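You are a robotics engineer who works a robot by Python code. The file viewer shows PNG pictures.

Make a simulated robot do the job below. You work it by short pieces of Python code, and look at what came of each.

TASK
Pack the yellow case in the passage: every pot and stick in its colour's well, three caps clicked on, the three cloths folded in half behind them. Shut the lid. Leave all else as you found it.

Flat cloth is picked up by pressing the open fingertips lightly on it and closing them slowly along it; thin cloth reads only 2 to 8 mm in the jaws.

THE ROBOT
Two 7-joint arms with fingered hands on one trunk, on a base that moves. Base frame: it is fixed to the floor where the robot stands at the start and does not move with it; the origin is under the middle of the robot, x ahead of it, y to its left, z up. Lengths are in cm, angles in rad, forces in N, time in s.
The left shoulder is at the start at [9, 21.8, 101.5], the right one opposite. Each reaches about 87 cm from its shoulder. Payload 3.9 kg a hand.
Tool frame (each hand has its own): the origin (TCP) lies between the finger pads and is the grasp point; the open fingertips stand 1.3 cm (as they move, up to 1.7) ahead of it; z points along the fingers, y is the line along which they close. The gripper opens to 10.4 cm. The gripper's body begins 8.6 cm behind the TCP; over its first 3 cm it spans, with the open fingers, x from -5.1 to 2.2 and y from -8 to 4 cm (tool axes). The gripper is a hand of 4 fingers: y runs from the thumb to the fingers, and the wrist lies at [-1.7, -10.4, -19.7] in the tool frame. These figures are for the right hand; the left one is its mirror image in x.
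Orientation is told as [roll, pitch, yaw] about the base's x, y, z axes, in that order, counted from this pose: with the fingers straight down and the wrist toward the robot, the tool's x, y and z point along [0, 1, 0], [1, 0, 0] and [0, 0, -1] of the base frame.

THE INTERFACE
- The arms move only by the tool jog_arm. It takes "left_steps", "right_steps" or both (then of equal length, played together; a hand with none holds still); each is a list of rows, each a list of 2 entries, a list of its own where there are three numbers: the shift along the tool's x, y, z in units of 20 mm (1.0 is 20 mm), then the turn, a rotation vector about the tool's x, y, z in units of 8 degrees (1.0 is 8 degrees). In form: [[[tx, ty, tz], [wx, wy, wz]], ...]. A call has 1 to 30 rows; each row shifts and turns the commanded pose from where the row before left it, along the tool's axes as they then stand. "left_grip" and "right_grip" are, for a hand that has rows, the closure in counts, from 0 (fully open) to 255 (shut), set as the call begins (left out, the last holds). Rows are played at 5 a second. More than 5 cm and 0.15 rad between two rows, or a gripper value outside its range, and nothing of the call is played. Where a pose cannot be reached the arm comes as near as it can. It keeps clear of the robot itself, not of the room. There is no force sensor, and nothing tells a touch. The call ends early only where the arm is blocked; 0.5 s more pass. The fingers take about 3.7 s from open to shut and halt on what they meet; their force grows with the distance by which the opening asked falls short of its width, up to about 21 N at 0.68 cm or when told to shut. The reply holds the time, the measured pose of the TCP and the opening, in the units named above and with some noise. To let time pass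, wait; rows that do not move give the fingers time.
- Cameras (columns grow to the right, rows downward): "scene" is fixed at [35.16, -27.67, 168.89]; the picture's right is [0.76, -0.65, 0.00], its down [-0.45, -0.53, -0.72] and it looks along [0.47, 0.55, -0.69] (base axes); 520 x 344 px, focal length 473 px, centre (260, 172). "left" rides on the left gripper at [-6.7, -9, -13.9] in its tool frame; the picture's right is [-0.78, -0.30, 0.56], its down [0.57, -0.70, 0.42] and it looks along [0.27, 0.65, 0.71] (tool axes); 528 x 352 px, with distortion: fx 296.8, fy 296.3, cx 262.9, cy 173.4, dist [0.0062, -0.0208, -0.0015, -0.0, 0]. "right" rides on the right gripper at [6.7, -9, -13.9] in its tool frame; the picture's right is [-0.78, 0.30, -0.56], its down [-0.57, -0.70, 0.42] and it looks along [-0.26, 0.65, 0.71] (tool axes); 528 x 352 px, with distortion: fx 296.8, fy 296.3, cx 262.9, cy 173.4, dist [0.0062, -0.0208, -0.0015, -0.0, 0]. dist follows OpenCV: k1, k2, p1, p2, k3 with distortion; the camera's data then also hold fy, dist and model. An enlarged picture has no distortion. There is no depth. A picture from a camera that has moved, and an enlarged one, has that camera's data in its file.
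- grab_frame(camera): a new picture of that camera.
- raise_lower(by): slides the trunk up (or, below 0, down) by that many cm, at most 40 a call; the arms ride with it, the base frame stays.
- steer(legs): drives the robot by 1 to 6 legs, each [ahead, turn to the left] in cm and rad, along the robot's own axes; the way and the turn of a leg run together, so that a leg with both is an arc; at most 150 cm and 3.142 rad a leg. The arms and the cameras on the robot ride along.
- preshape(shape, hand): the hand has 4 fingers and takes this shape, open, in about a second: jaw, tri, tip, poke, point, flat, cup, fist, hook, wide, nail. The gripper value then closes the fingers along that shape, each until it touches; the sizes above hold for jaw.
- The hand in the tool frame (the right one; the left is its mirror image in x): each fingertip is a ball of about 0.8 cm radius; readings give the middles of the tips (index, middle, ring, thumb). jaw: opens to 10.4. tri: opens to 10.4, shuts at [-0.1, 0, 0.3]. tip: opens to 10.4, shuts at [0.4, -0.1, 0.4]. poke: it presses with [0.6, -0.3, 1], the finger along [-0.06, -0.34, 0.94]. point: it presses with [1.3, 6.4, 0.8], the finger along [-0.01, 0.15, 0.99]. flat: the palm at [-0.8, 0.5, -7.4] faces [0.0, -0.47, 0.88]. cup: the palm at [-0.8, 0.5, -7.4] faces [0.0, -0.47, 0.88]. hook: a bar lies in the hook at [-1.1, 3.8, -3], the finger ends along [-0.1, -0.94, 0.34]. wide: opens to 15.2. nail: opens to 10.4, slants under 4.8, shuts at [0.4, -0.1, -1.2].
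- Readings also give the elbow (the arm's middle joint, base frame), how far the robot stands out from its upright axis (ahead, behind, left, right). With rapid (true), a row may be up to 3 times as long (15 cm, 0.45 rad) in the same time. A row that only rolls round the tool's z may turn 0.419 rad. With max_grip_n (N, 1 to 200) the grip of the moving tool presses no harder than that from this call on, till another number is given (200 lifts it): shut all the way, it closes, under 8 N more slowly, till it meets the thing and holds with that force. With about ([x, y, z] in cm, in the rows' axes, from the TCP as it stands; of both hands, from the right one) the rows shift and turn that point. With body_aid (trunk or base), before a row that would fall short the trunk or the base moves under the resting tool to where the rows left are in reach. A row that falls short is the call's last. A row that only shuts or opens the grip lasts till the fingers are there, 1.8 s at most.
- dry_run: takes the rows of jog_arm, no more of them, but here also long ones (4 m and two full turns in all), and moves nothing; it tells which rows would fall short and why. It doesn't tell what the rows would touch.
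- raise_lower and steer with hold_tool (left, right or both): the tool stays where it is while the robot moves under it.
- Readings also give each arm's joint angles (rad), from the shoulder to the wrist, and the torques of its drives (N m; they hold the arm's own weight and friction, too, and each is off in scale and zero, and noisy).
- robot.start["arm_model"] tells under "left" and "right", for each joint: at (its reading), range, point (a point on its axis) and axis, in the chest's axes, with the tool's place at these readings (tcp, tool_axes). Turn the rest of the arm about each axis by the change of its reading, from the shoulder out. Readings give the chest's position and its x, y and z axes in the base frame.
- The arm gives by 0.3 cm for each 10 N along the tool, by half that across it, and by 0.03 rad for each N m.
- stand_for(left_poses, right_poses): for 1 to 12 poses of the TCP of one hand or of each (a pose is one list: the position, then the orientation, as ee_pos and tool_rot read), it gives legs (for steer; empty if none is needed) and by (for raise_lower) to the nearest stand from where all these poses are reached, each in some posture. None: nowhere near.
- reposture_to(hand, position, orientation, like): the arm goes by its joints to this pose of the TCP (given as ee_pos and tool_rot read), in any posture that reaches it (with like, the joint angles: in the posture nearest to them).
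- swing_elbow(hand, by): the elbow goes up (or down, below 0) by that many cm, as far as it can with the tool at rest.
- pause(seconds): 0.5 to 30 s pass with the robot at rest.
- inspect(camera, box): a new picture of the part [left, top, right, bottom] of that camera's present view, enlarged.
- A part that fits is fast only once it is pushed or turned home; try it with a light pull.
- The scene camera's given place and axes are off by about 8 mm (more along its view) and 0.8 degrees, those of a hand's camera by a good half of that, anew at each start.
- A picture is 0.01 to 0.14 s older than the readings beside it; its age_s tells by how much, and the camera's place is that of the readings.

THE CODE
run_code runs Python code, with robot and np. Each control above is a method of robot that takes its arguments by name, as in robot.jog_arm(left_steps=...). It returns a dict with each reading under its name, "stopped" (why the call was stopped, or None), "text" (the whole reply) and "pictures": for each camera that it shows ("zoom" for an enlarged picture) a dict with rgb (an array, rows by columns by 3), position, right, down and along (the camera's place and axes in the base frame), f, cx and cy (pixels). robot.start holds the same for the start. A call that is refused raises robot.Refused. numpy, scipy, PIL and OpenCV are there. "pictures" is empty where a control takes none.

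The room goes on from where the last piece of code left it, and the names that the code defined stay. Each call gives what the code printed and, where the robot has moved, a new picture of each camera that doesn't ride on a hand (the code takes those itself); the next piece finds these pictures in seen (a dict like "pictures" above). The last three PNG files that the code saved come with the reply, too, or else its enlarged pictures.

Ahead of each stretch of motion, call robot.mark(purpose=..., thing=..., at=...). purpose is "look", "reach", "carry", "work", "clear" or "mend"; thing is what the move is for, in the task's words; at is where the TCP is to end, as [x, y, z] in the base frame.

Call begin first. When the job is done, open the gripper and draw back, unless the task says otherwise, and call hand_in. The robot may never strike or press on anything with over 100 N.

Request:
begin()

```text
The code runs in /workdir/runs/start0.
t: 0.0
left_ee_pos: [50.86, 25.85, 117.7]
left_tool_rot: [-0.002, 0.004, 0.002]
left_width: 10.36
left_shape: jaw
left_fingertips: [[-1.19, 5.92, 0.26], [1.1, 5.96, 0.44], [3.45, 6.01, 0.01], [0.01, -5.98, 0.06]]
left_joint angles: [1.47, 1.271, -0.387, 1.827, 1.482, -2.005, 0.81]
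left_joint torques: [10.87, 5.13, 6.36, -0.26, -1.08, 0.54, -0.02]
left_elbow: [26.5, 43.72, 109.3]
right_ee_pos: [56.92, -20.5, 116.55]
right_tool_rot: [0.0, -0.003, -0.009]
right_width: 10.36
right_shape: jaw
right_fingertips: [[1.24, 5.89, 0.33], [-1.12, 5.99, 0.33], [-3.54, 5.87, 0.01], [0.03, -6.02, 0.13]]
right_joint angles: [1.716, 1.171, -0.716, 1.306, -1.789, 1.82, -2.667]
right_joint torques: [17.38, 4.67, 4.53, -1.05, 0.26, -0.52, 0.03]
right_elbow: [28.59, -40.0, 113.0]
trunk travel left (down, up): [-45.0, 49.0]
robot x, y, heading: [-0.35, -0.55, -0.003]
stands out: [65.0, 24.0, 52.0, 48.0]
chest position: [0.02, 0.0, 99.73]
chest axes: [[1.0, 0.0, -0.0002], [0.0, 1.0, 0.0], [0.0002, 0.0, 1.0]]
at 0 s; pictures: scene
```

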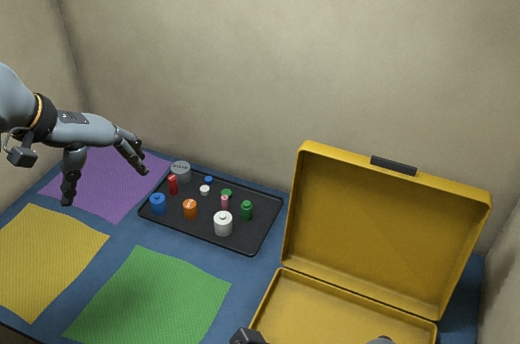

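```python
import numpy as np, json
from PIL import Image
print({k:v for k,v in robot.start.items() if k not in('pictures','text')})
print(robot.start['text'])
def save(p,name,s=1):
    im=Image.fromarray(np.asarray(p['rgb']).astype(np.uint8))
    if s!=1: im=im.resize((int(im.width*s),int(im.height*s)),Image.LANCZOS)
    im.save(name)
P={}
for c in ['scene','left','right']:
    r=robot.grab_frame(camera=c)
    p=r['pictures'][c]; P[c]=p
    print(c,{k:v for k,v in p.items() if k!='rgb'})
    save(p,c+'0.png',2)
```

```text
{'stopped': None, 't': 0.0, 'left_ee_pos': [50.86, 25.85, 117.7], 'left_tool_rot': [-0.002, 0.004, 0.002], 'left_width': 10.36, 'left_shape': 'jaw', 'left_fingertips': [[-1.19, 5.92, 0.26], [1.1, 5.96, 0.44], [3.45, 6.01, 0.01], [0.01, -5.98, 0.06]], 'left_joint angles': [1.47, 1.271, -0.387, 1.827, 1.482, -2.005, 0.81], 'left_joint torques': [10.87, 5.13, 6.36, -0.26, -1.08, 0.54, -0.02], 'left_elbow': [26.5, 43.72, 109.3], 'right_ee_pos': [56.92, -20.5, 116.55], 'right_tool_rot': [0.0, -0.003, -0.009], 'right_width': 10.36, 'right_shape': 'jaw', 'right_fingertips': [[1.24, 5.89, 0.33], [-1.12, 5.99, 0.33], [-3.54, 5.87, 0.01], [0.03, -6.02, 0.13]], 'right_joint angles': [1.716, 1.171, -0.716, 1.306, -1.789, 1.82, -2.667], 'right_joint torques': [17.38, 4.67, 4.53, -1.05, 0.26, -0.52, 0.03], 'right_elbow': [28.59, -40.0, 113.0], 'trunk travel left (down, up)': [-45.0, 49.0], 'robot x, y, heading': [-0.35, -0.55, -0.003], 'stands out': [65.0, 24.0, 52.0, 48.0], 'chest position': [0.02, 0.0, 99.73], 'chest axes': [[1.0, 0.0, -0.0002], [0.0, 1.0, 0.0], [0.0002, 0.0, 1.0]], 'arm_model': {'left': {'at': [1.46939, 1.2713, -0.38816, 1.82701, 1.48178, -2.00556, 0.80983], 'range': [[-1.15192, 2.96706], [-0.40143, 2.56563], [-2.56563, 2.56563], [0.03491, 2.51327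], [-2.86234, 2.86234], [-2.00713, 2.00713], [-3.00197, 3.00197]], 'point': [[6.98, 15.35, 0.01], [9.03, 21.76, 1.77], [13.89, 28.75, 3.42], [26.46, 43.67, 9.6], [31.1, 38.48, 18.51], [40.44, 27.54, 37.7], [43.73, 27.54, 33.29]], 'axis': [[0.0001, -0.9553, -0.2955], [0.1011, -0.294, 0.9504], [-0.5612, -0.8057, -0.1895], [0.7221, -0.3647, -0.5879], [-0.2491, 0.6556, -0.7128], [-0.5787, -0.6909, -0.4333], [-0.5994, 0.0, 0.8005]], 'slides': [False, False, False, False, False, False, False], 'tcp': [50.82, 25.86, 18.01], 'tool_axes': [[-0.0014, 1.0, -0.0011], [1.0, 0.0014, -0.003], [-0.003, -0.0011, -1.0]]}, 'right': {'at': [1.71618, 1.17129, -0.71593, 1.30586, -1.78844, 1.81985, -2.66634], 'range': [[-1.15192, 2.96706], [-0.40143, 2.56563], [-2.56563, 2.56563], [0.03491, 2.51327], [-2.86234, 2.86234], [-2.00713, 2.00713], [-3.00197, 3.00197]], 'point': [[6.98, -15.36, 0.01], [9.01, -21.61, 2.25], [14.54, -27.71, 4.99], [28.59, -40.03, 13.33], [36.02, -37.77, 21.55], [46.35, -22.1, 36.48], [49.68, -22.12, 32.1]], 'axis': [[-0.0001, -0.9553, 0.2955], [0.145, -0.2924, -0.9452], [0.6371, -0.7034, 0.3153], [-0.6663, -0.2969, 0.684], [0.5408, 0.4391, 0.7175], [-0.3573, 0.8921, -0.2766], [0.6047, -0.0047, -0.7964]], 'slides': [False, False, False, False, False, False, False], 'tcp': [56.88, -20.5, 16.86], 'tool_axes': [[0.0079, 1.0, 0.0001], [1.0, -0.0079, 0.0037], [0.0037, 0.0001, -1.0]]}}}
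t: 0.0
left_ee_pos: [50.86, 25.85, 117.7]
left_tool_rot: [-0.002, 0.004, 0.002]
left_width: 10.36
left_shape: jaw
left_fingertips: [[-1.19, 5.92, 0.26], [1.1, 5.96, 0.44], [3.45, 6.01, 0.01], [0.01, -5.98, 0.06]]
left_joint angles: [1.47, 1.271, -0.387, 1.827, 1.482, -2.005, 0.81]
left_joint torques: [10.87, 5.13, 6.36, -0.26, -1.08, 0.54, -0.02]
left_elbow: [26.5, 43.72, 109.3]
right_ee_pos: [56.92, -20.5, 116.55]
right_tool_rot: [0.0, -0.003, -0.009]
right_width: 10.36
right_shape: jaw
right_fingertips: [[1.24, 5.89, 0.33], [-1.12, 5.99, 0.33], [-3.54, 5.87, 0.01], [0.03, -6.02, 0.13]]
right_joint angles: [1.716, 1.171, -0.716, 1.306, -1.789, 1.82, -2.667]
right_joint torques: [17.38, 4.67, 4.53, -1.05, 0.26, -0.52, 0.03]
right_elbow: [28.59, -40.0, 113.0]
trunk travel left (down, up): [-45.0, 49.0]
robot x, y, heading: [-0.35, -0.55, -0.003]
stands out: [65.0, 24.0, 52.0, 48.0]
chest position: [0.02, 0.0, 99.73]
chest axes: [[1.0, 0.0, -0.0002], [0.0, 1.0, 0.0], [0.0002, 0.0, 1.0]]
scene {'position': array([ 35.16, -27.67, 168.89]), 'right': array([ 0.7639, -0.6454,  0.    ]), 'down': array([-0.4474, -0.5296, -0.7207]), 'along': array([ 0.4651,  0.5505, -0.6933]), 'f': 472.6, 'cx': 260.0, 'cy': 172.0, 'age_s': 0.023}
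left {'position': array([ 41.9 ,  19.17, 131.67]), 'right': array([-0.2986, -0.7762, -0.5553]), 'down': array([-0.7024,  0.5727, -0.4227]), 'along': array([ 0.6461,  0.2637, -0.7162]), 'f': 296.8, 'cx': 262.9, 'cy': 173.4, 'fy': 296.3, 'dist': array([ 0.0062, -0.0208, -0.0015, -0.    ,  0.    ]), 'model': 'radial', 'age_s': 0.033}
right {'position': array([ 47.98, -13.72, 130.51]), 'right': array([ 0.2865, -0.779 ,  0.5578]), 'down': array([-0.7056, -0.5654, -0.4271]), 'along': array([ 0.648 , -0.2712, -0.7117]), 'f': 296.8, 'cx': 262.9, 'cy': 173.4, 'fy': 296.3, 'dist': array([ 0.0062, -0.0208, -0.0015, -0.    ,  0.    ]), 'model': 'radial', 'age_s': 0.053}
at 0 s; pictures: scene0.png, left0.png, right0.png
```

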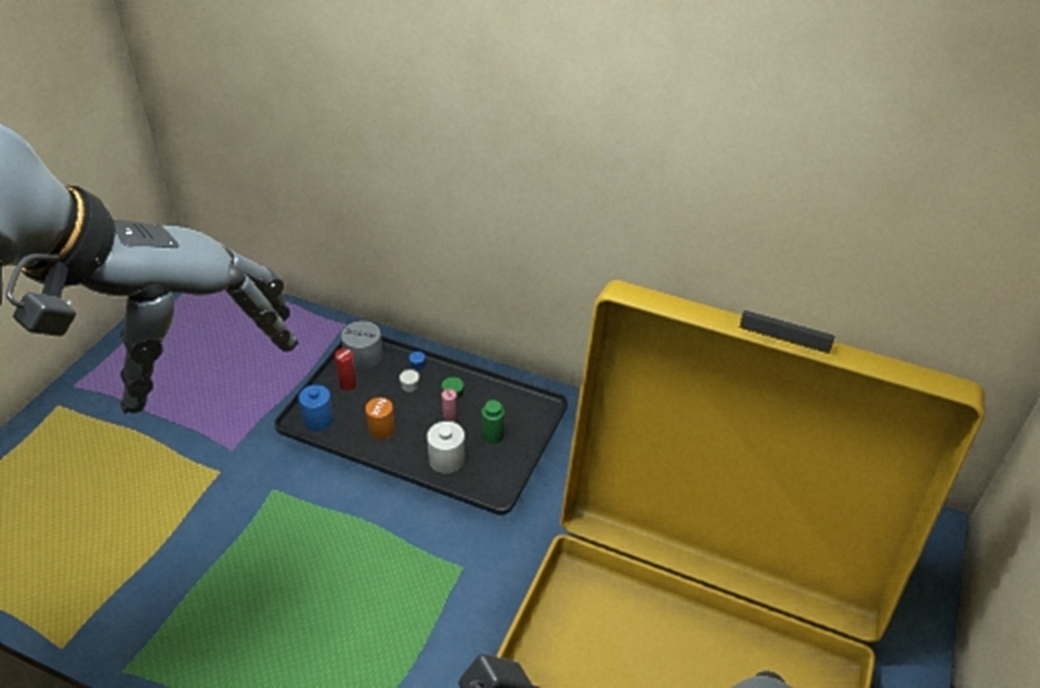

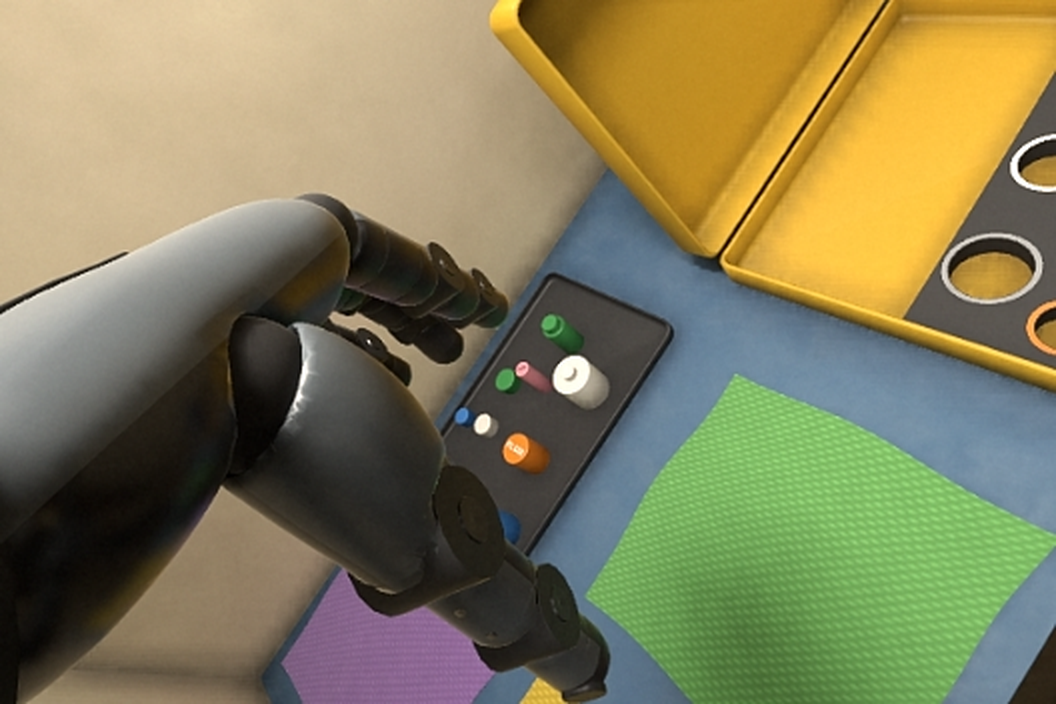

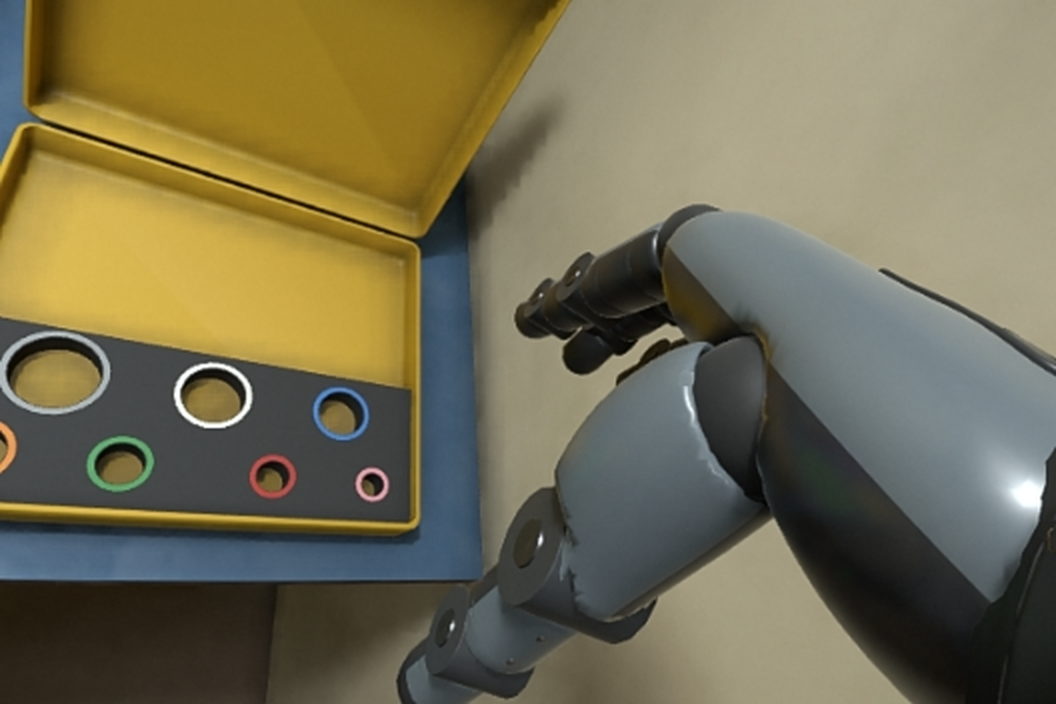

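```python
Z={}
def zoom(cam,box,name):
    r=robot.inspect(camera=cam,box=box)
    p=r['pictures']['zoom']; Z[name]=p
    print(name,p['rgb'].shape,{k:v for k,v in p.items() if k!='rgb'})
    save(p,name+'.png')
    return p
zoom('scene',[135,150,290,260],'s_tray')
zoom('scene',[145,150,225,230],'s_tray2')
zoom('left',[215,130,345,280],'l_tray')
```

```text
s_tray (344, 520, 3) {'position': array([ 35.16, -27.67, 168.89]), 'right': array([ 0.7639, -0.6454,  0.    ]), 'down': array([-0.4474, -0.5296, -0.7207]), 'along': array([ 0.4651,  0.5505, -0.6933]), 'f': 1477.8, 'cx': 408.5, 'cy': 68.8, 'age_s': 0.023}
s_tray2 (344, 520, 3) {'position': array([ 35.16, -27.67, 168.89]), 'right': array([ 0.7639, -0.6454,  0.    ]), 'down': array([-0.4474, -0.5296, -0.7207]), 'along': array([ 0.4651,  0.5505, -0.6933]), 'f': 2032.0, 'cx': 582.5, 'cy': 94.6, 'age_s': 0.023}
l_tray (354, 528, 3) {'position': array([ 41.9 ,  19.17, 131.67]), 'right': array([-0.2986, -0.7762, -0.5553]), 'down': array([-0.7024,  0.5727, -0.4227]), 'along': array([ 0.6461,  0.2637, -0.7162]), 'f': 699.0, 'cx': 223.6, 'cy': 102.3, 'age_s': 0.033}
at 0 s; pictures: s_tray.png, s_tray2.png, l_tray.png
```

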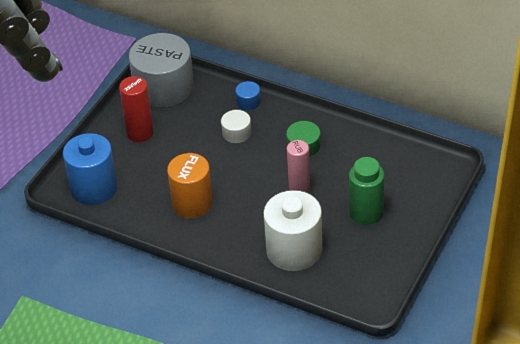

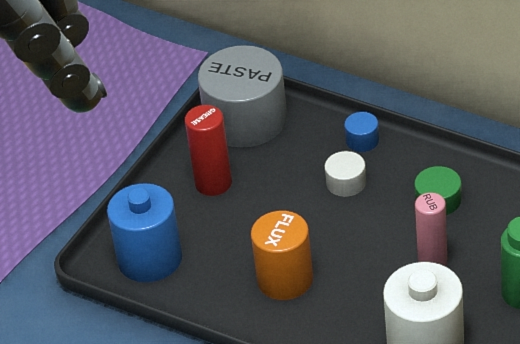

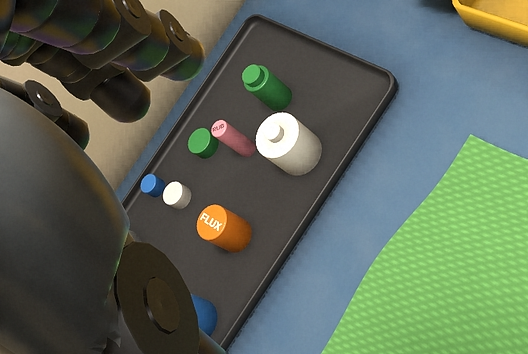

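```python
def zoom(cam,box,name,s=2):
    r=robot.inspect(camera=cam,box=box)
    p=r['pictures']['zoom']; Z[name]=p
    save(p,name+'.png',s)
    return p
zoom('scene',[190,170,280,240],'s_a')
zoom('left',[225,150,315,245],'l_a')
zoom('scene',[140,155,220,220],'s_b')
```

```text
at 0 s; pictures: s_a.png, l_a.png, s_b.png
```

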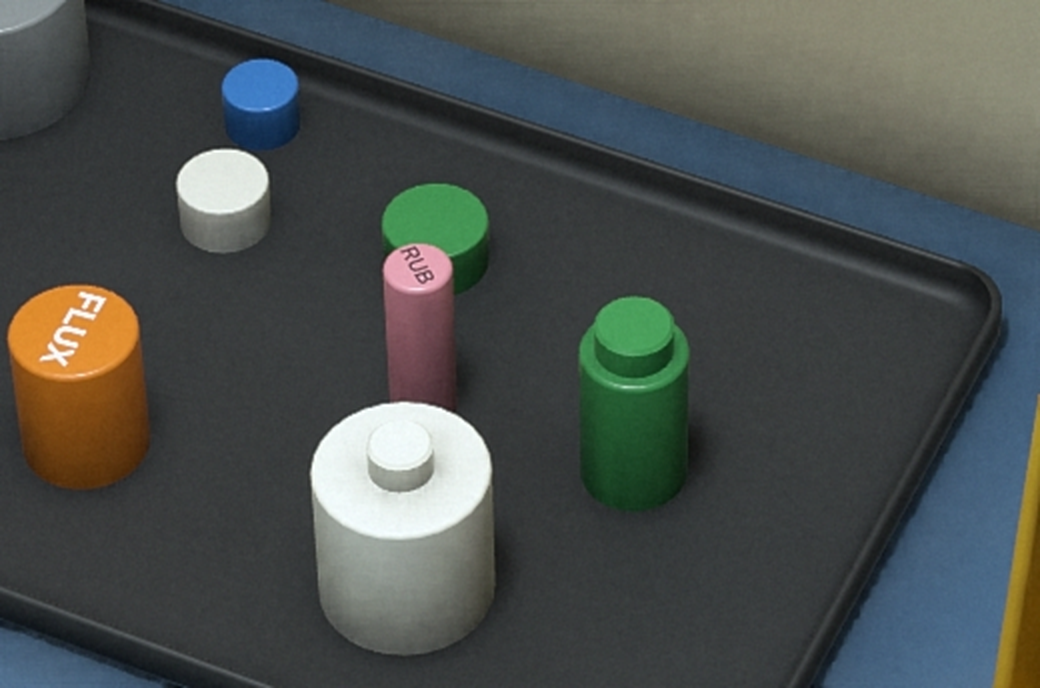

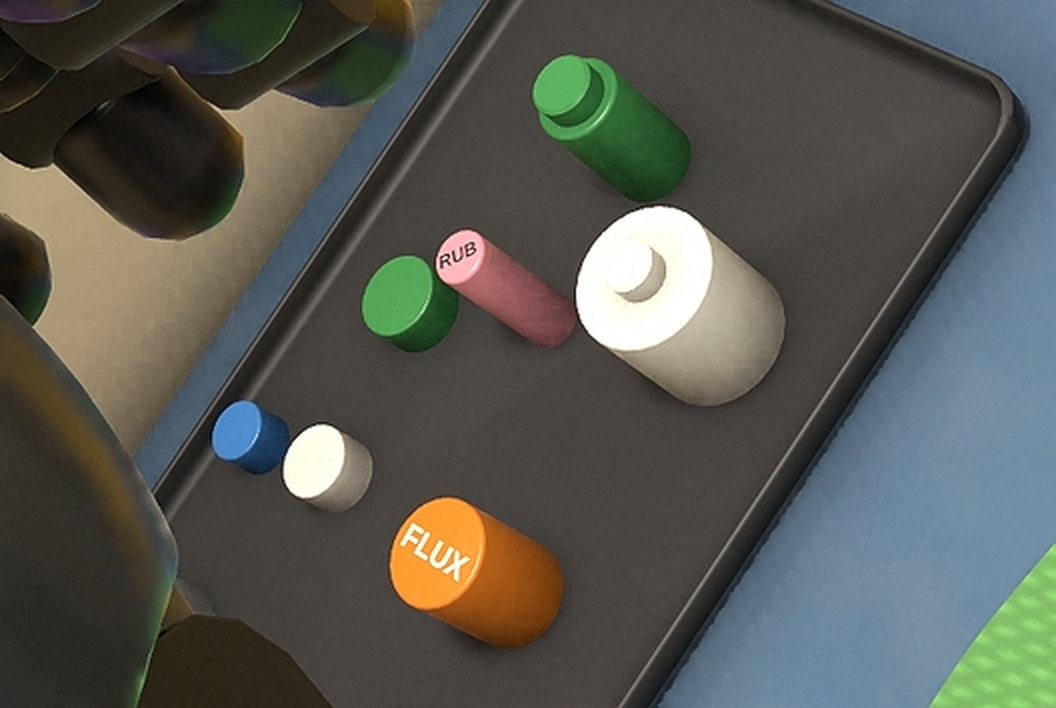

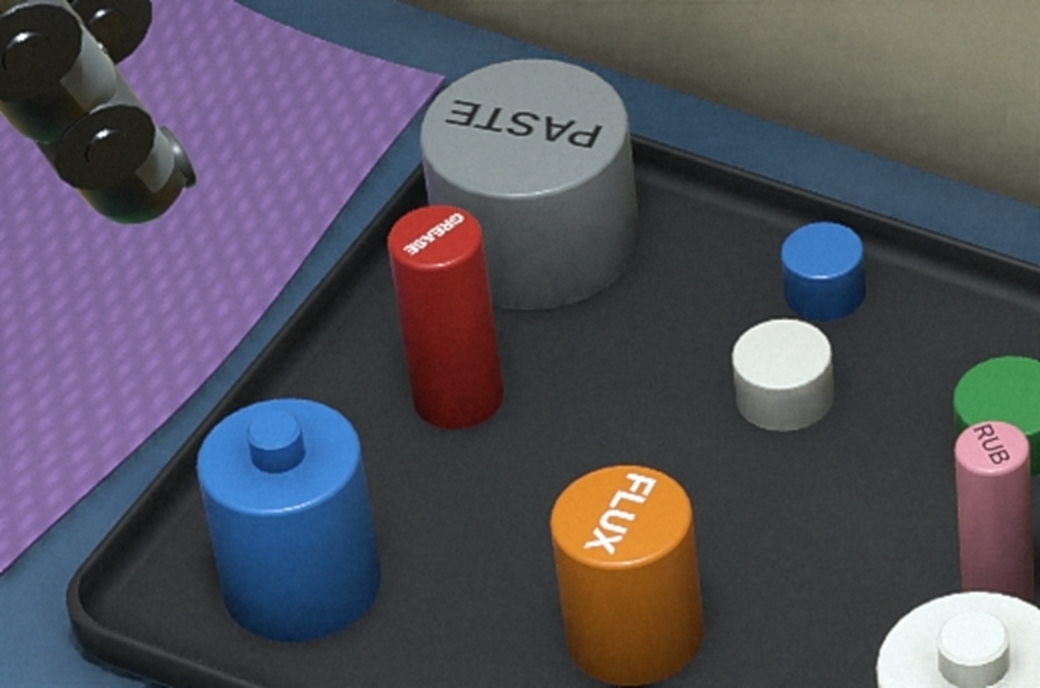

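```python
import cv2
from scipy.spatial.transform import Rotation as Rot
np.set_printoptions(precision=2,suppress=True)
def ray(p,u,v,s=1):
    u=(u+0.5)/s-0.5 if s!=1 else u; v=(v+0.5)/s-0.5 if s!=1 else v
    fy=p.get('fy',p['f'])
    if 'dist' in p and p['dist'] is not None:
        K=np.array([[p['f'],0,p['cx']],[0,fy,p['cy']],[0,0,1.]])
        x,y=cv2.undistortPoints(np.array([[[u,v]]],float),K,np.array(p['dist'],float))[0,0]
    else:
        x=(u-p['cx'])/p['f']; y=(v-p['cy'])/fy
    d=np.array(p['along'])+x*np.array(p['right'])+y*np.array(p['down'])
    return np.array(p['position'],float),d/np.linalg.norm(d)
def tri(*rays):
    A=np.zeros((3,3));b=np.zeros(3)
    for o,d in rays:
        M=np.eye(3)-np.outer(d,d);A+=M;b+=M@o
    X=np.linalg.solve(A,b)
    return X,[float(np.round(np.linalg.norm(np.cross(X-o,d)),2)) for o,d in rays]
def onz(r,z):
    o,d=r; return o+d*(z-o[2])/d[2]
def proj(p,X,s=1):
    X=np.atleast_2d(np.array(X,float))-np.array(p['position'])
    c=np.c_[X@np.array(p['right']),X@np.array(p['down']),X@np.array(p['along'])]
    x=c[:,0]/c[:,2];y=c[:,1]/c[:,2]
    if 'dist' in p and p['dist'] is not None:
        k1,k2,p1,p2,k3=p['dist'];r2=x*x+y*y
        f=1+k1*r2+k2*r2*r2+k3*r2**3
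        x,y=x*f+2*p1*x*y+p2*(r2+2*x*x),y*f+p1*(r2+2*y*y)+2*p2*x*y
    uv=np.c_[x*p['f']+p['cx'],y*p.get('fy',p['f'])+p['cy']]
    return (uv+0.5)*s-0.5
pairs={'green':((634,327),(563,86)),'white':((399,444),(627,264)),'pink':((418,268),(460,257)),'orange':((74,331),(437,554)),
'gcap':((435,223),(397,296)),'wcap':((223,180),(312,461)),'bcap':((260,86),(236,431))}
for k,(a,b) in pairs.items():
    print(k,*tri(ray(Z['s_a'],*a,2),ray(Z['l_a'],*b,2)))
# cloth corners green
for a,b in [((272,490),(588,597)),((462,568),(737,374))]:
    print(*tri(ray(P['scene'],*a,2),ray(P['left'],*b,2)))
# case corner
print(*tri(ray(P['scene'],560,537,2),ray(P['left'],722,263,2),ray(P['right'],22,124,2)))
print(*tri(ray(P['scene'],873,650,2),ray(P['right'],418,243,2)))
print('grey well',*tri(ray(P['left'],991,268,2),ray(P['right'],55,372,2)))
print('lid corner',*tri(ray(P['scene'],607,287,2),ray(P['left'],497,18,2)))
```

```text
green [81.05 31.33 88.05] [0.78, 0.78]
white [74.54 31.77 88.33] [0.81, 0.81]
pink [78.11 35.91 88.31] [0.74, 0.74]
orange [70.81 39.62 88.11] [0.72, 0.72]
gcap [81.09 39.46 85.04] [0.76, 0.76]
wcap [77.49 43.45 85.73] [0.69, 0.69]
bcap [80.08 45.54 85.76] [0.65, 0.65]
[56.57 39.66 84.79] [0.99, 0.99]
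[67.58 19.58 82.31] [1.14, 1.14]
[77.84 14.61 83.71] [1.38, 0.93, 0.8]
[ 86.68 -15.62  90.48] [0.37, 0.37]
grey well [64.5  -0.1  81.76] [0.36, 0.36]
lid corner [ 84.26  18.21 112.82] [0.57, 0.57]
at 0 s; pictures: none, as the robot has not moved
```

```python
zoom('right',[0,140,230,300],'r_w')
zoom('left',[340,0,528,200],'l_w')
zoom('scene',[230,130,520,344],'s_case')
```

```text
at 0 s; pictures: r_w.png, l_w.png, s_case.png
```

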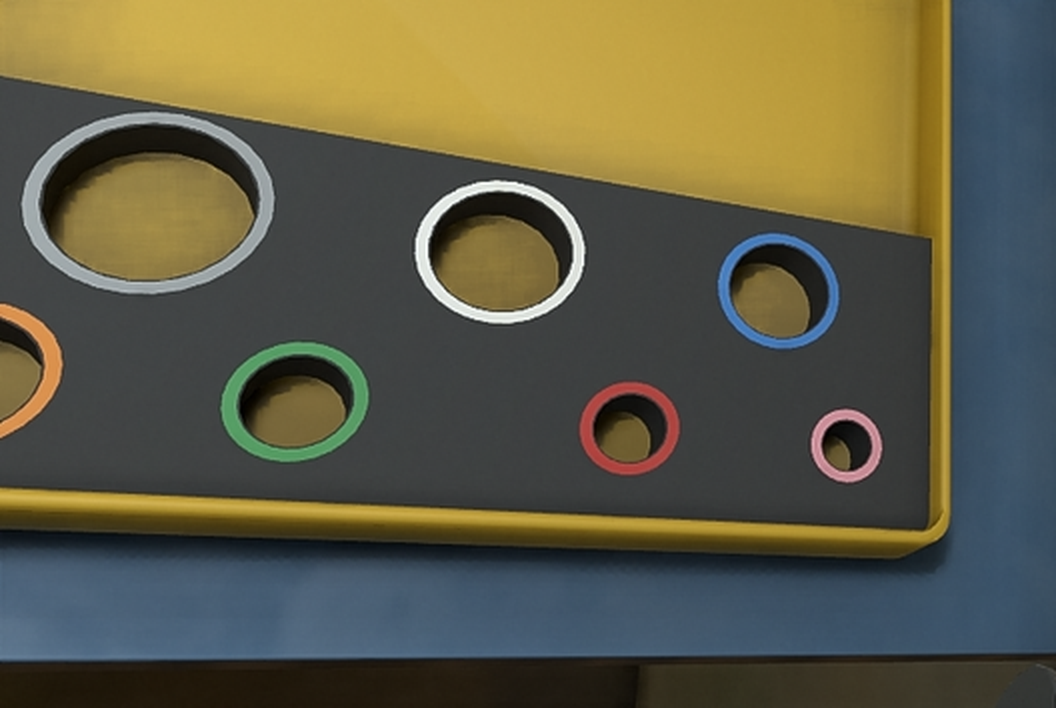

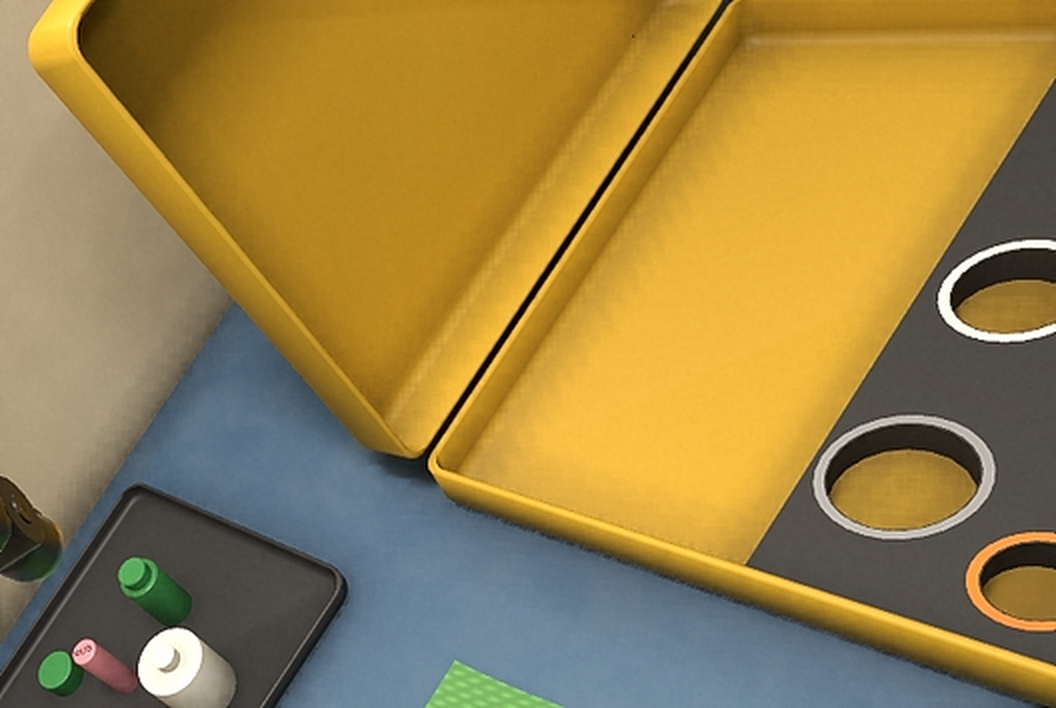

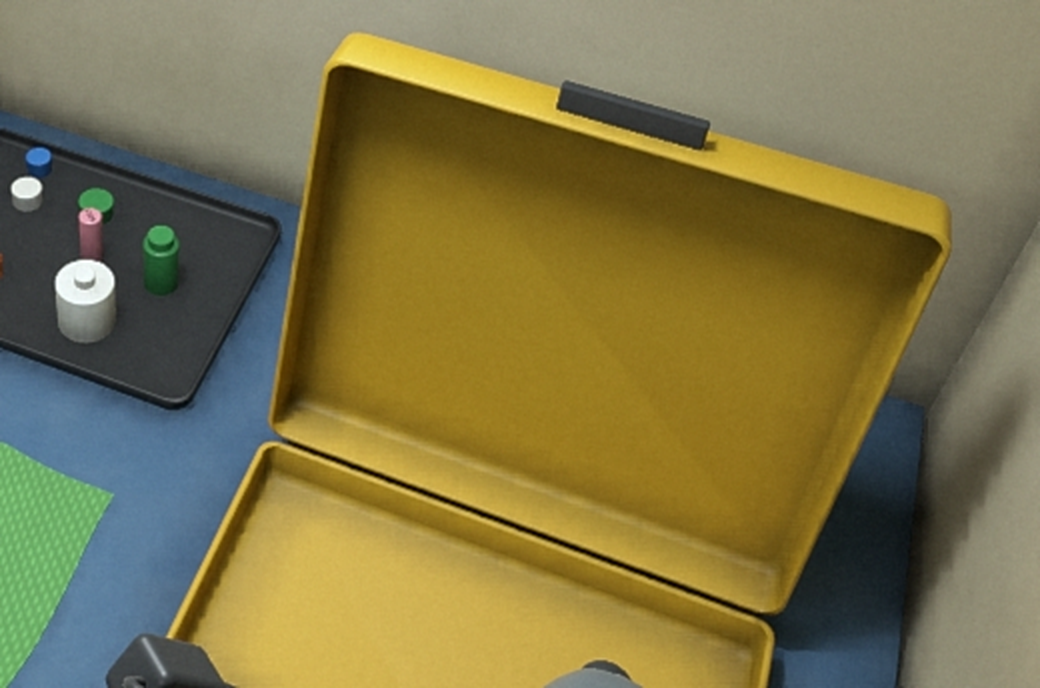

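```python
zoom('scene',[0,130,200,262],'s_purple')
zoom('scene',[0,185,240,344],'s_yg')
zoom('left',[280,170,528,352],'l_green')
```

```text
at 0 s; pictures: s_purple.png, s_yg.png, l_green.png
```

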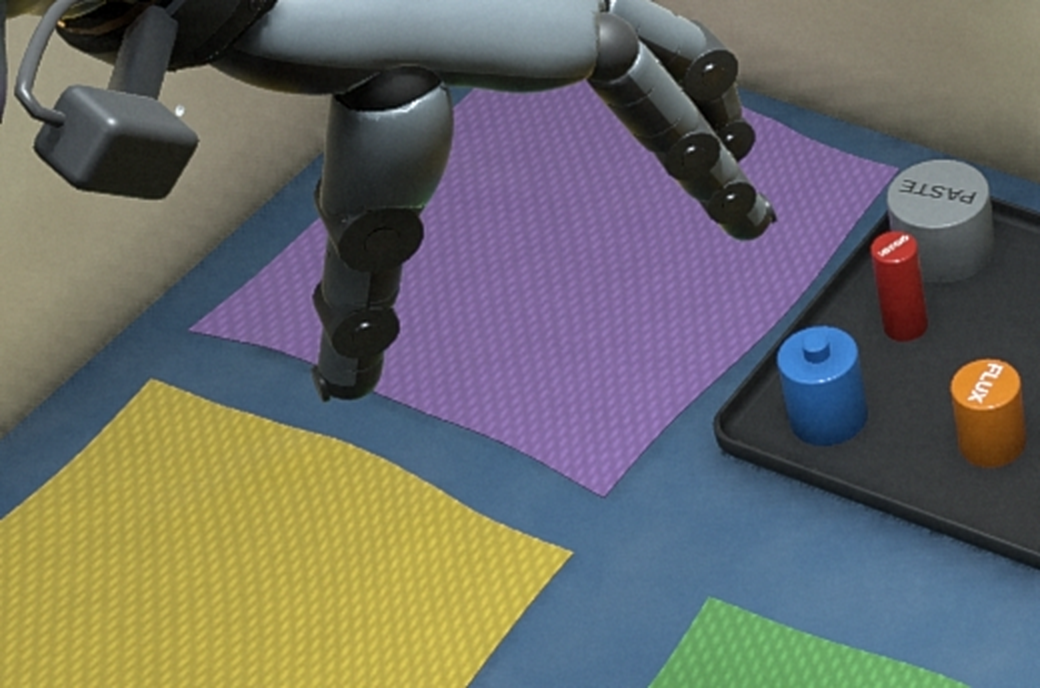

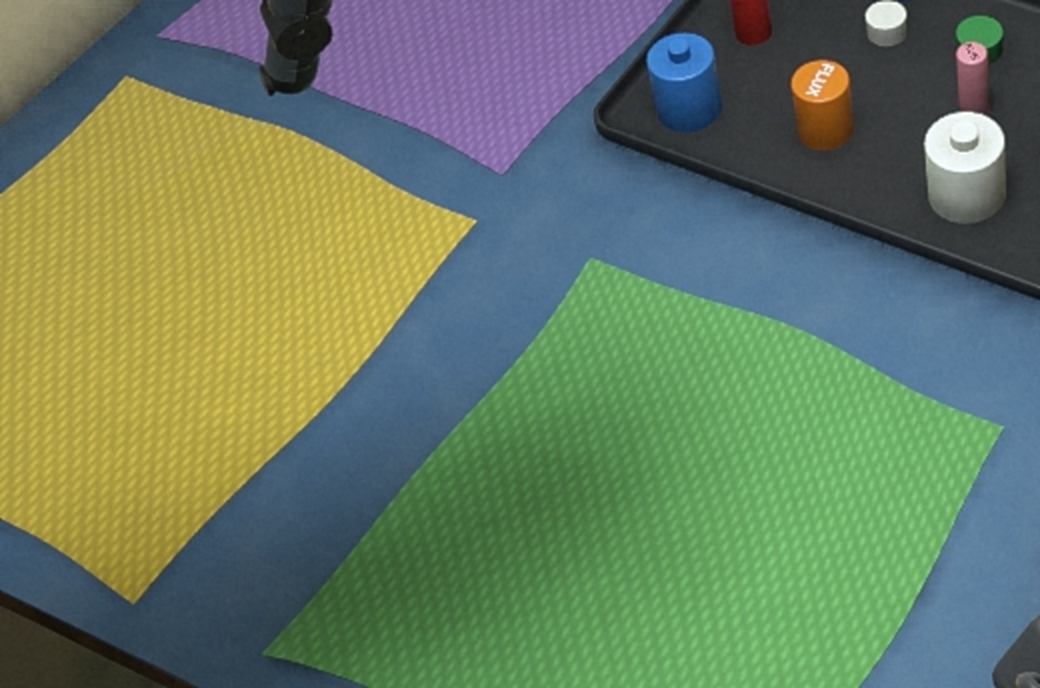

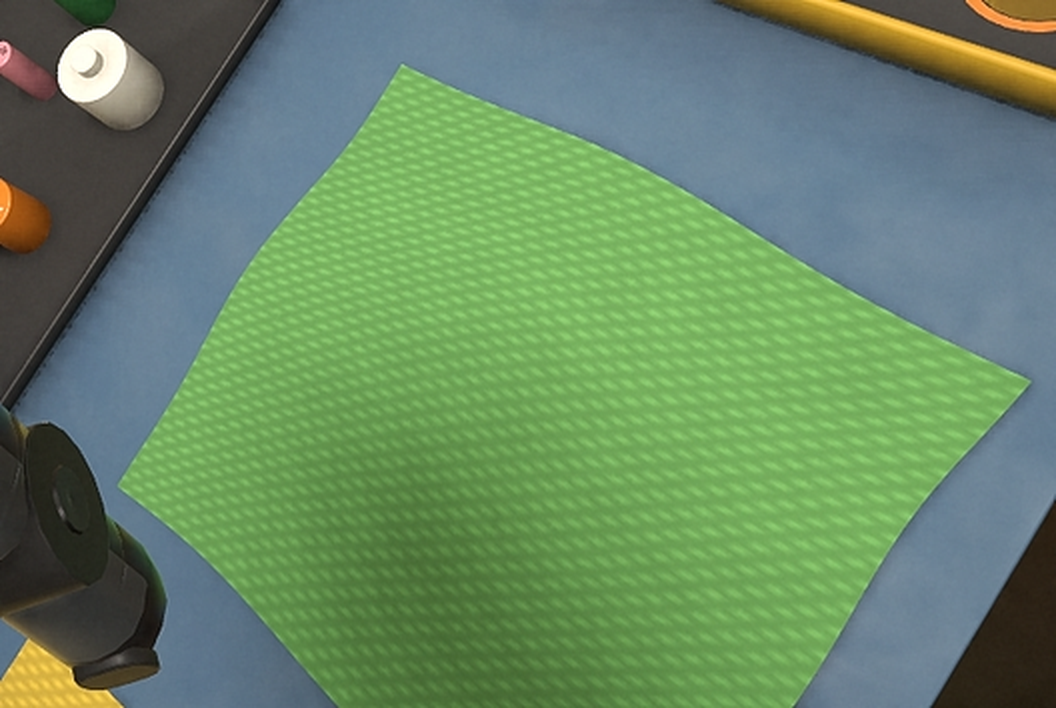

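```python
from scipy.optimize import least_squares
for c in P: Z[c+'0']=P[c]
camof=lambda n:{'s':'scene','l':'left','r':'right'}[n[0]]
OBS=[ # point, picture, u, v (2x pictures)
*[(k,'s_a',*a) for k,(a,b) in pairs.items()],*[(k,'l_a',*b) for k,(a,b) in pairs.items()],
('gFL','s_yg',591,258),('gFL','l_green',118,486),('gFR','s_yg',1004,427),('gFR','l_green',402,64),
('wgrey','r_w',149,203),('wgrey','l_w',904,477),
]
def corr(p,e):
    q=dict(p); R=np.c_[p['right'],p['down'],p['along']]
    R2=R@Rot.from_rotvec(e[3:]).as_matrix()
    q['position']=np.array(p['position'])+R@e[:3]; q['right'],q['down'],q['along']=R2.T
    return q
for zt in (80,82,83):
    print('z',zt)
    for n,pts in [('s_yg',[(591,258),(1004,427),(263,654),(128,76),(476,221),(134,604),(0,595),(200,686)]),('l_green',[(118,486),(402,64),(1031,382),(1055,503),(932,706)]),('r_w',[(0,662),(1055,655)])]:
        print(n,[np.round(onz(ray(Z[n],*a,2),zt)[:2],1).tolist() for a in pts])
zoom('right',[0,30,120,130],'r_c1')
zoom('left',[320,90,410,160],'l_c1')
zoom('scene',[255,240,325,300],'s_c1')
```

```text
z 80
s_yg [[56.9, 42.9], [67.5, 20.1], [34.0, 32.5], [42.8, 72.2], [53.4, 49.2], [30.4, 38.8], [25.7, 43.4], [31.2, 32.9]]
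l_green [[59.3, 42.5], [70.1, 20.1], [47.3, 9.4], [44.1, 11.5], [40.7, 18.3]]
r_w [[51.8, -5.9], [66.5, -36.3]]
z 82
s_yg [[56.4, 41.3], [66.8, 19.0], [34.0, 31.2], [42.6, 70.0], [53.0, 47.5], [30.5, 37.3], [26.0, 41.8], [31.3, 31.5]]
l_green [[58.6, 41.6], [69.0, 20.0], [47.1, 9.8], [44.0, 11.8], [40.7, 18.4]]
r_w [[51.6, -6.2], [65.7, -35.4]]
z 83
s_yg [[56.2, 40.5], [66.4, 18.5], [34.0, 30.5], [42.5, 68.8], [52.7, 46.6], [30.6, 36.6], [26.1, 41.0], [31.3, 30.9]]
l_green [[58.3, 41.1], [68.5, 20.0], [47.0, 10.0], [44.0, 11.9], [40.7, 18.4]]
r_w [[51.5, -6.4], [65.4, -35.0]]
at 0 s; pictures: r_c1.png, l_c1.png, s_c1.png
```

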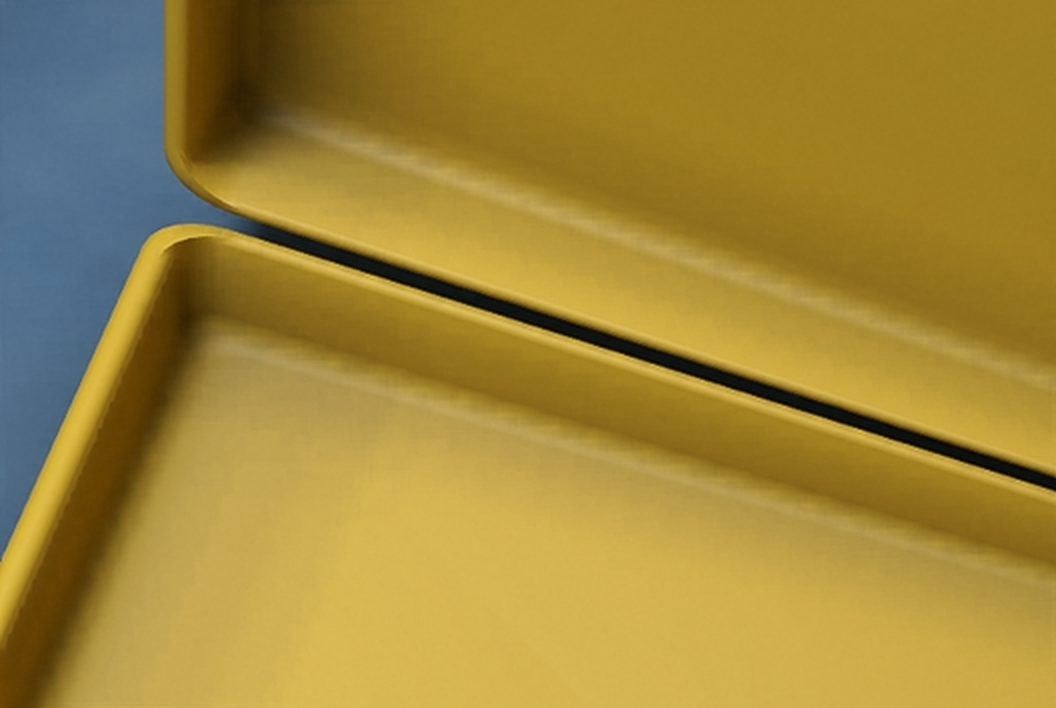

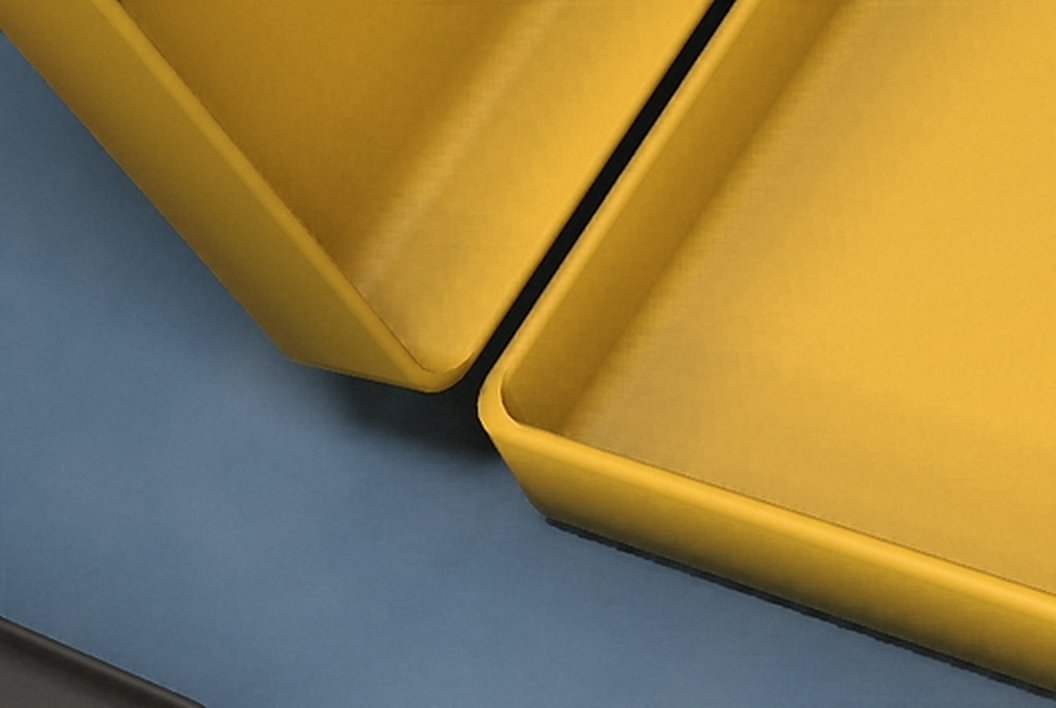

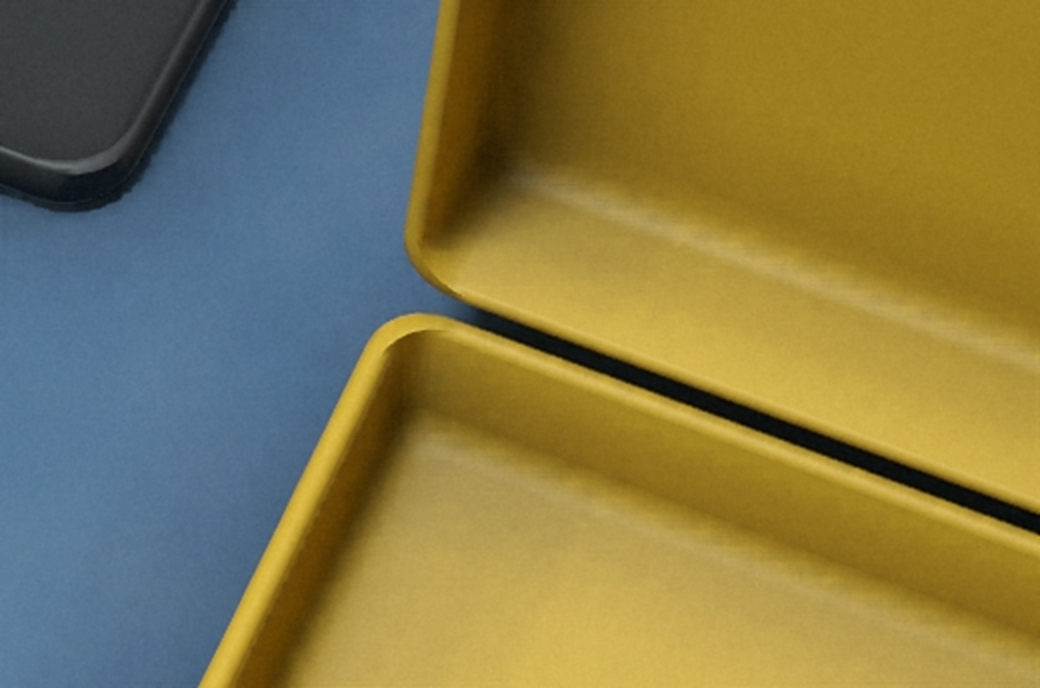

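```python
def edgepts(name,pts): return [(name,u,v) for u,v in pts]
# line observations: (line id, picture, u, v)
LN=[('tfront','s_yg',0,595),('tfront','s_yg',200,686),('tfront','l_green',1055,503),('tfront','l_green',932,706),('tfront','r_w',0,662),('tfront','r_w',1055,655),
 ('tback','s_a',325,0),('tback','s_a',1039,232),('tback','s_b',400,0),('tback','s_b',1039,207),('tback','s_case',920,405),('tback','l_a',440,0),('tback','l_a',135,455),('tback','l_w',232,302),('tback','l_w',62,545),
 ('tright','s_case',922,410),('tright','s_case',897,680),('tright','right0',482,570),('tright','right0',467,230),
 ('tleft','s_purple',0,440),('tleft','s_purple',322,155),
 ('cback','r_c1',260,238),('cback','r_c1',1055,490),('cback','l_c1',733,0),('cback','l_c1',500,355),('cback','s_c1',480,328),('cback','s_c1',1039,533),('cback','s_case',755,614),('cback','l_w',733,2),
 ('cleft','r_c1',140,250),('cleft','r_c1',0,562),('cleft','s_c1',365,348),('cleft','s_c1',198,687),
 ('cright','r_w',950,10),('cright','r_w',950,500),('cright','s_case',775,650),
 ('cfrontin','r_w',0,489),('cfrontin','r_w',925,529),
 ('cleftin','l_c1',540,428),('cleftin','l_c1',1055,593),
 ('blk','r_w',0,77),('blk','r_w',930,238),('blk','l_w',748,565),('blk','l_w',1055,80),
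]
names=sorted(set(o[0] for o in OBS))
def unpack(x):
    E={'scene':x[0:6],'left':x[6:12],'right':x[12:18]}
    g=dict(zip(['zt','th','tfront','tback','tright','tleft','zr','thc','cback','cleft','cright','cfrontin','cleftin','blk','zb'],x[18:33]))
    X={n:x[33+3*i:36+3*i] for i,n in enumerate(names)}
    return E,g,X
def res(x):
    E,g,X=unpack(x); r=[]
    r+=list(E['scene'][:3]/[.6,.6,1.0])+list(E['scene'][3:]/0.011)
    for c in('left','right'): r+=list(E[c][:3]/.4)+list(E[c][3:]/0.007)
    for n,pic,u,v in OBS:
        o,d=ray(corr(Z[pic],E[camof(pic)]),u,v,2)
        r+=list(np.cross(X[n]-o,d)/0.08)
    for n in('gFL','gFR'): r.append((X[n][2]-g['zt']-0.2)/0.15)
    r.append((X['wgrey'][2]-g['zb'])/0.05)
    r.append((g['zb']-g['zr']+0.5)/0.7); r.append((g['zr']-g['zt']-3.2)/0.7); r.append((g['cleft']-g['cleftin']-0.45)/0.2)
    r.append((X['gcap'][2]-X['wcap'][2])/0.2);r.append((X['bcap'][2]-X['wcap'][2])/0.2)
    for n,pic,u,v in LN:
        z=g['zt'] if n[0]=='t' else (g['zb'] if n=='blk' else g['zr'])
        th=g['th'] if n[0]=='t' else g['thc']
        q=onz(ray(corr(Z[pic],E[camof(pic)]),u,v,2),z)
        val=(-q[0]*np.sin(th)+q[1]*np.cos(th)) if ('left' in n or 'right' in n) else q[0]*np.cos(th)+q[1]*np.sin(th)
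        r.append((val-g[n])/(0.25 if n[0]=='t' else 0.12))
    return np.array(r)
x0=np.r_[np.zeros(18),82,.47,42,100,-63,49,85,.47,76,-22,-58,47,-22,61,84,np.concatenate([tri(*[ray(Z[p],u,v,2) for m,p,u,v in OBS if m==n])[0] for n in names])]
s=least_squares(res,x0,loss='soft_l1');E,g,X=unpack(s.x)
np.set_printoptions(precision=3,suppress=True)
print(s.cost,E,{k:round(v,3) for k,v in g.items()},X,sep='\n')
print(res(s.x)[-len(LN):])
C=np.linalg.inv(s.jac.T@s.jac);print(np.sqrt(np.diag(C))[18:33])
```

```text
7.24796965653874
{'scene': array([ 0.115, -0.008,  0.092,  0.008,  0.016, -0.011]), 'left': array([ 0.067,  0.068, -0.336,  0.001,  0.006,  0.006]), 'right': array([-0.092, -0.152,  0.191,  0.   , -0.002, -0.004])}
{'zt': np.float64(79.51), 'th': np.float64(0.456), 'tfront': np.float64(43.999), 'tback': np.float64(102.307), 'tright': np.float64(-63.532), 'tleft': np.float64(48.016), 'zr': np.float64(82.93), 'thc': np.float64(0.458), 'cback': np.float64(77.739), 'cleft': np.float64(-21.532), 'cright': np.float64(-55.748), 'cfrontin': np.float64(48.014), 'cleftin': np.float64(-22.019), 'blk': np.float64(60.706), 'zb': np.float64(82.246)}
{'bcap': array([84.324, 48.376, 81.187]), 'gFL': array([59.111, 42.378, 79.707]), 'gFR': array([69.8  , 19.71 , 79.689]), 'gcap': array([84.863, 41.329, 81.188]), 'green': array([84.178, 32.25 , 85.199]), 'orange': array([74.133, 41.853, 83.904]), 'pink': array([81.455, 37.388, 84.937]), 'wcap': array([81.481, 46.089, 81.195]), 'wgrey': array([63.944, -0.256, 82.246]), 'white': array([77.427, 32.826, 85.272])}
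[-0.618  0.426  0.078  0.14   0.095 -0.18   0.018 -0.448  0.197 -0.128
 -0.28   0.163 -0.672  0.124  1.75   0.734 -0.257 -0.081 -0.271  0.277
 -0.277  0.421  0.194  0.37   0.121 -0.46  -0.505  0.89  -1.56  -0.176
 -0.089  0.073  0.313  0.09   0.204 -0.302 -0.177  0.177  0.021 -0.131
 -0.193 -0.161 -0.062  0.45 ]
[1.015 0.007 0.461 1.262 0.953 1.366 0.959 0.006 0.822 0.534 0.805 0.471
 0.552 0.611 0.965]
at 0 s; pictures: none, as the robot has not moved
```

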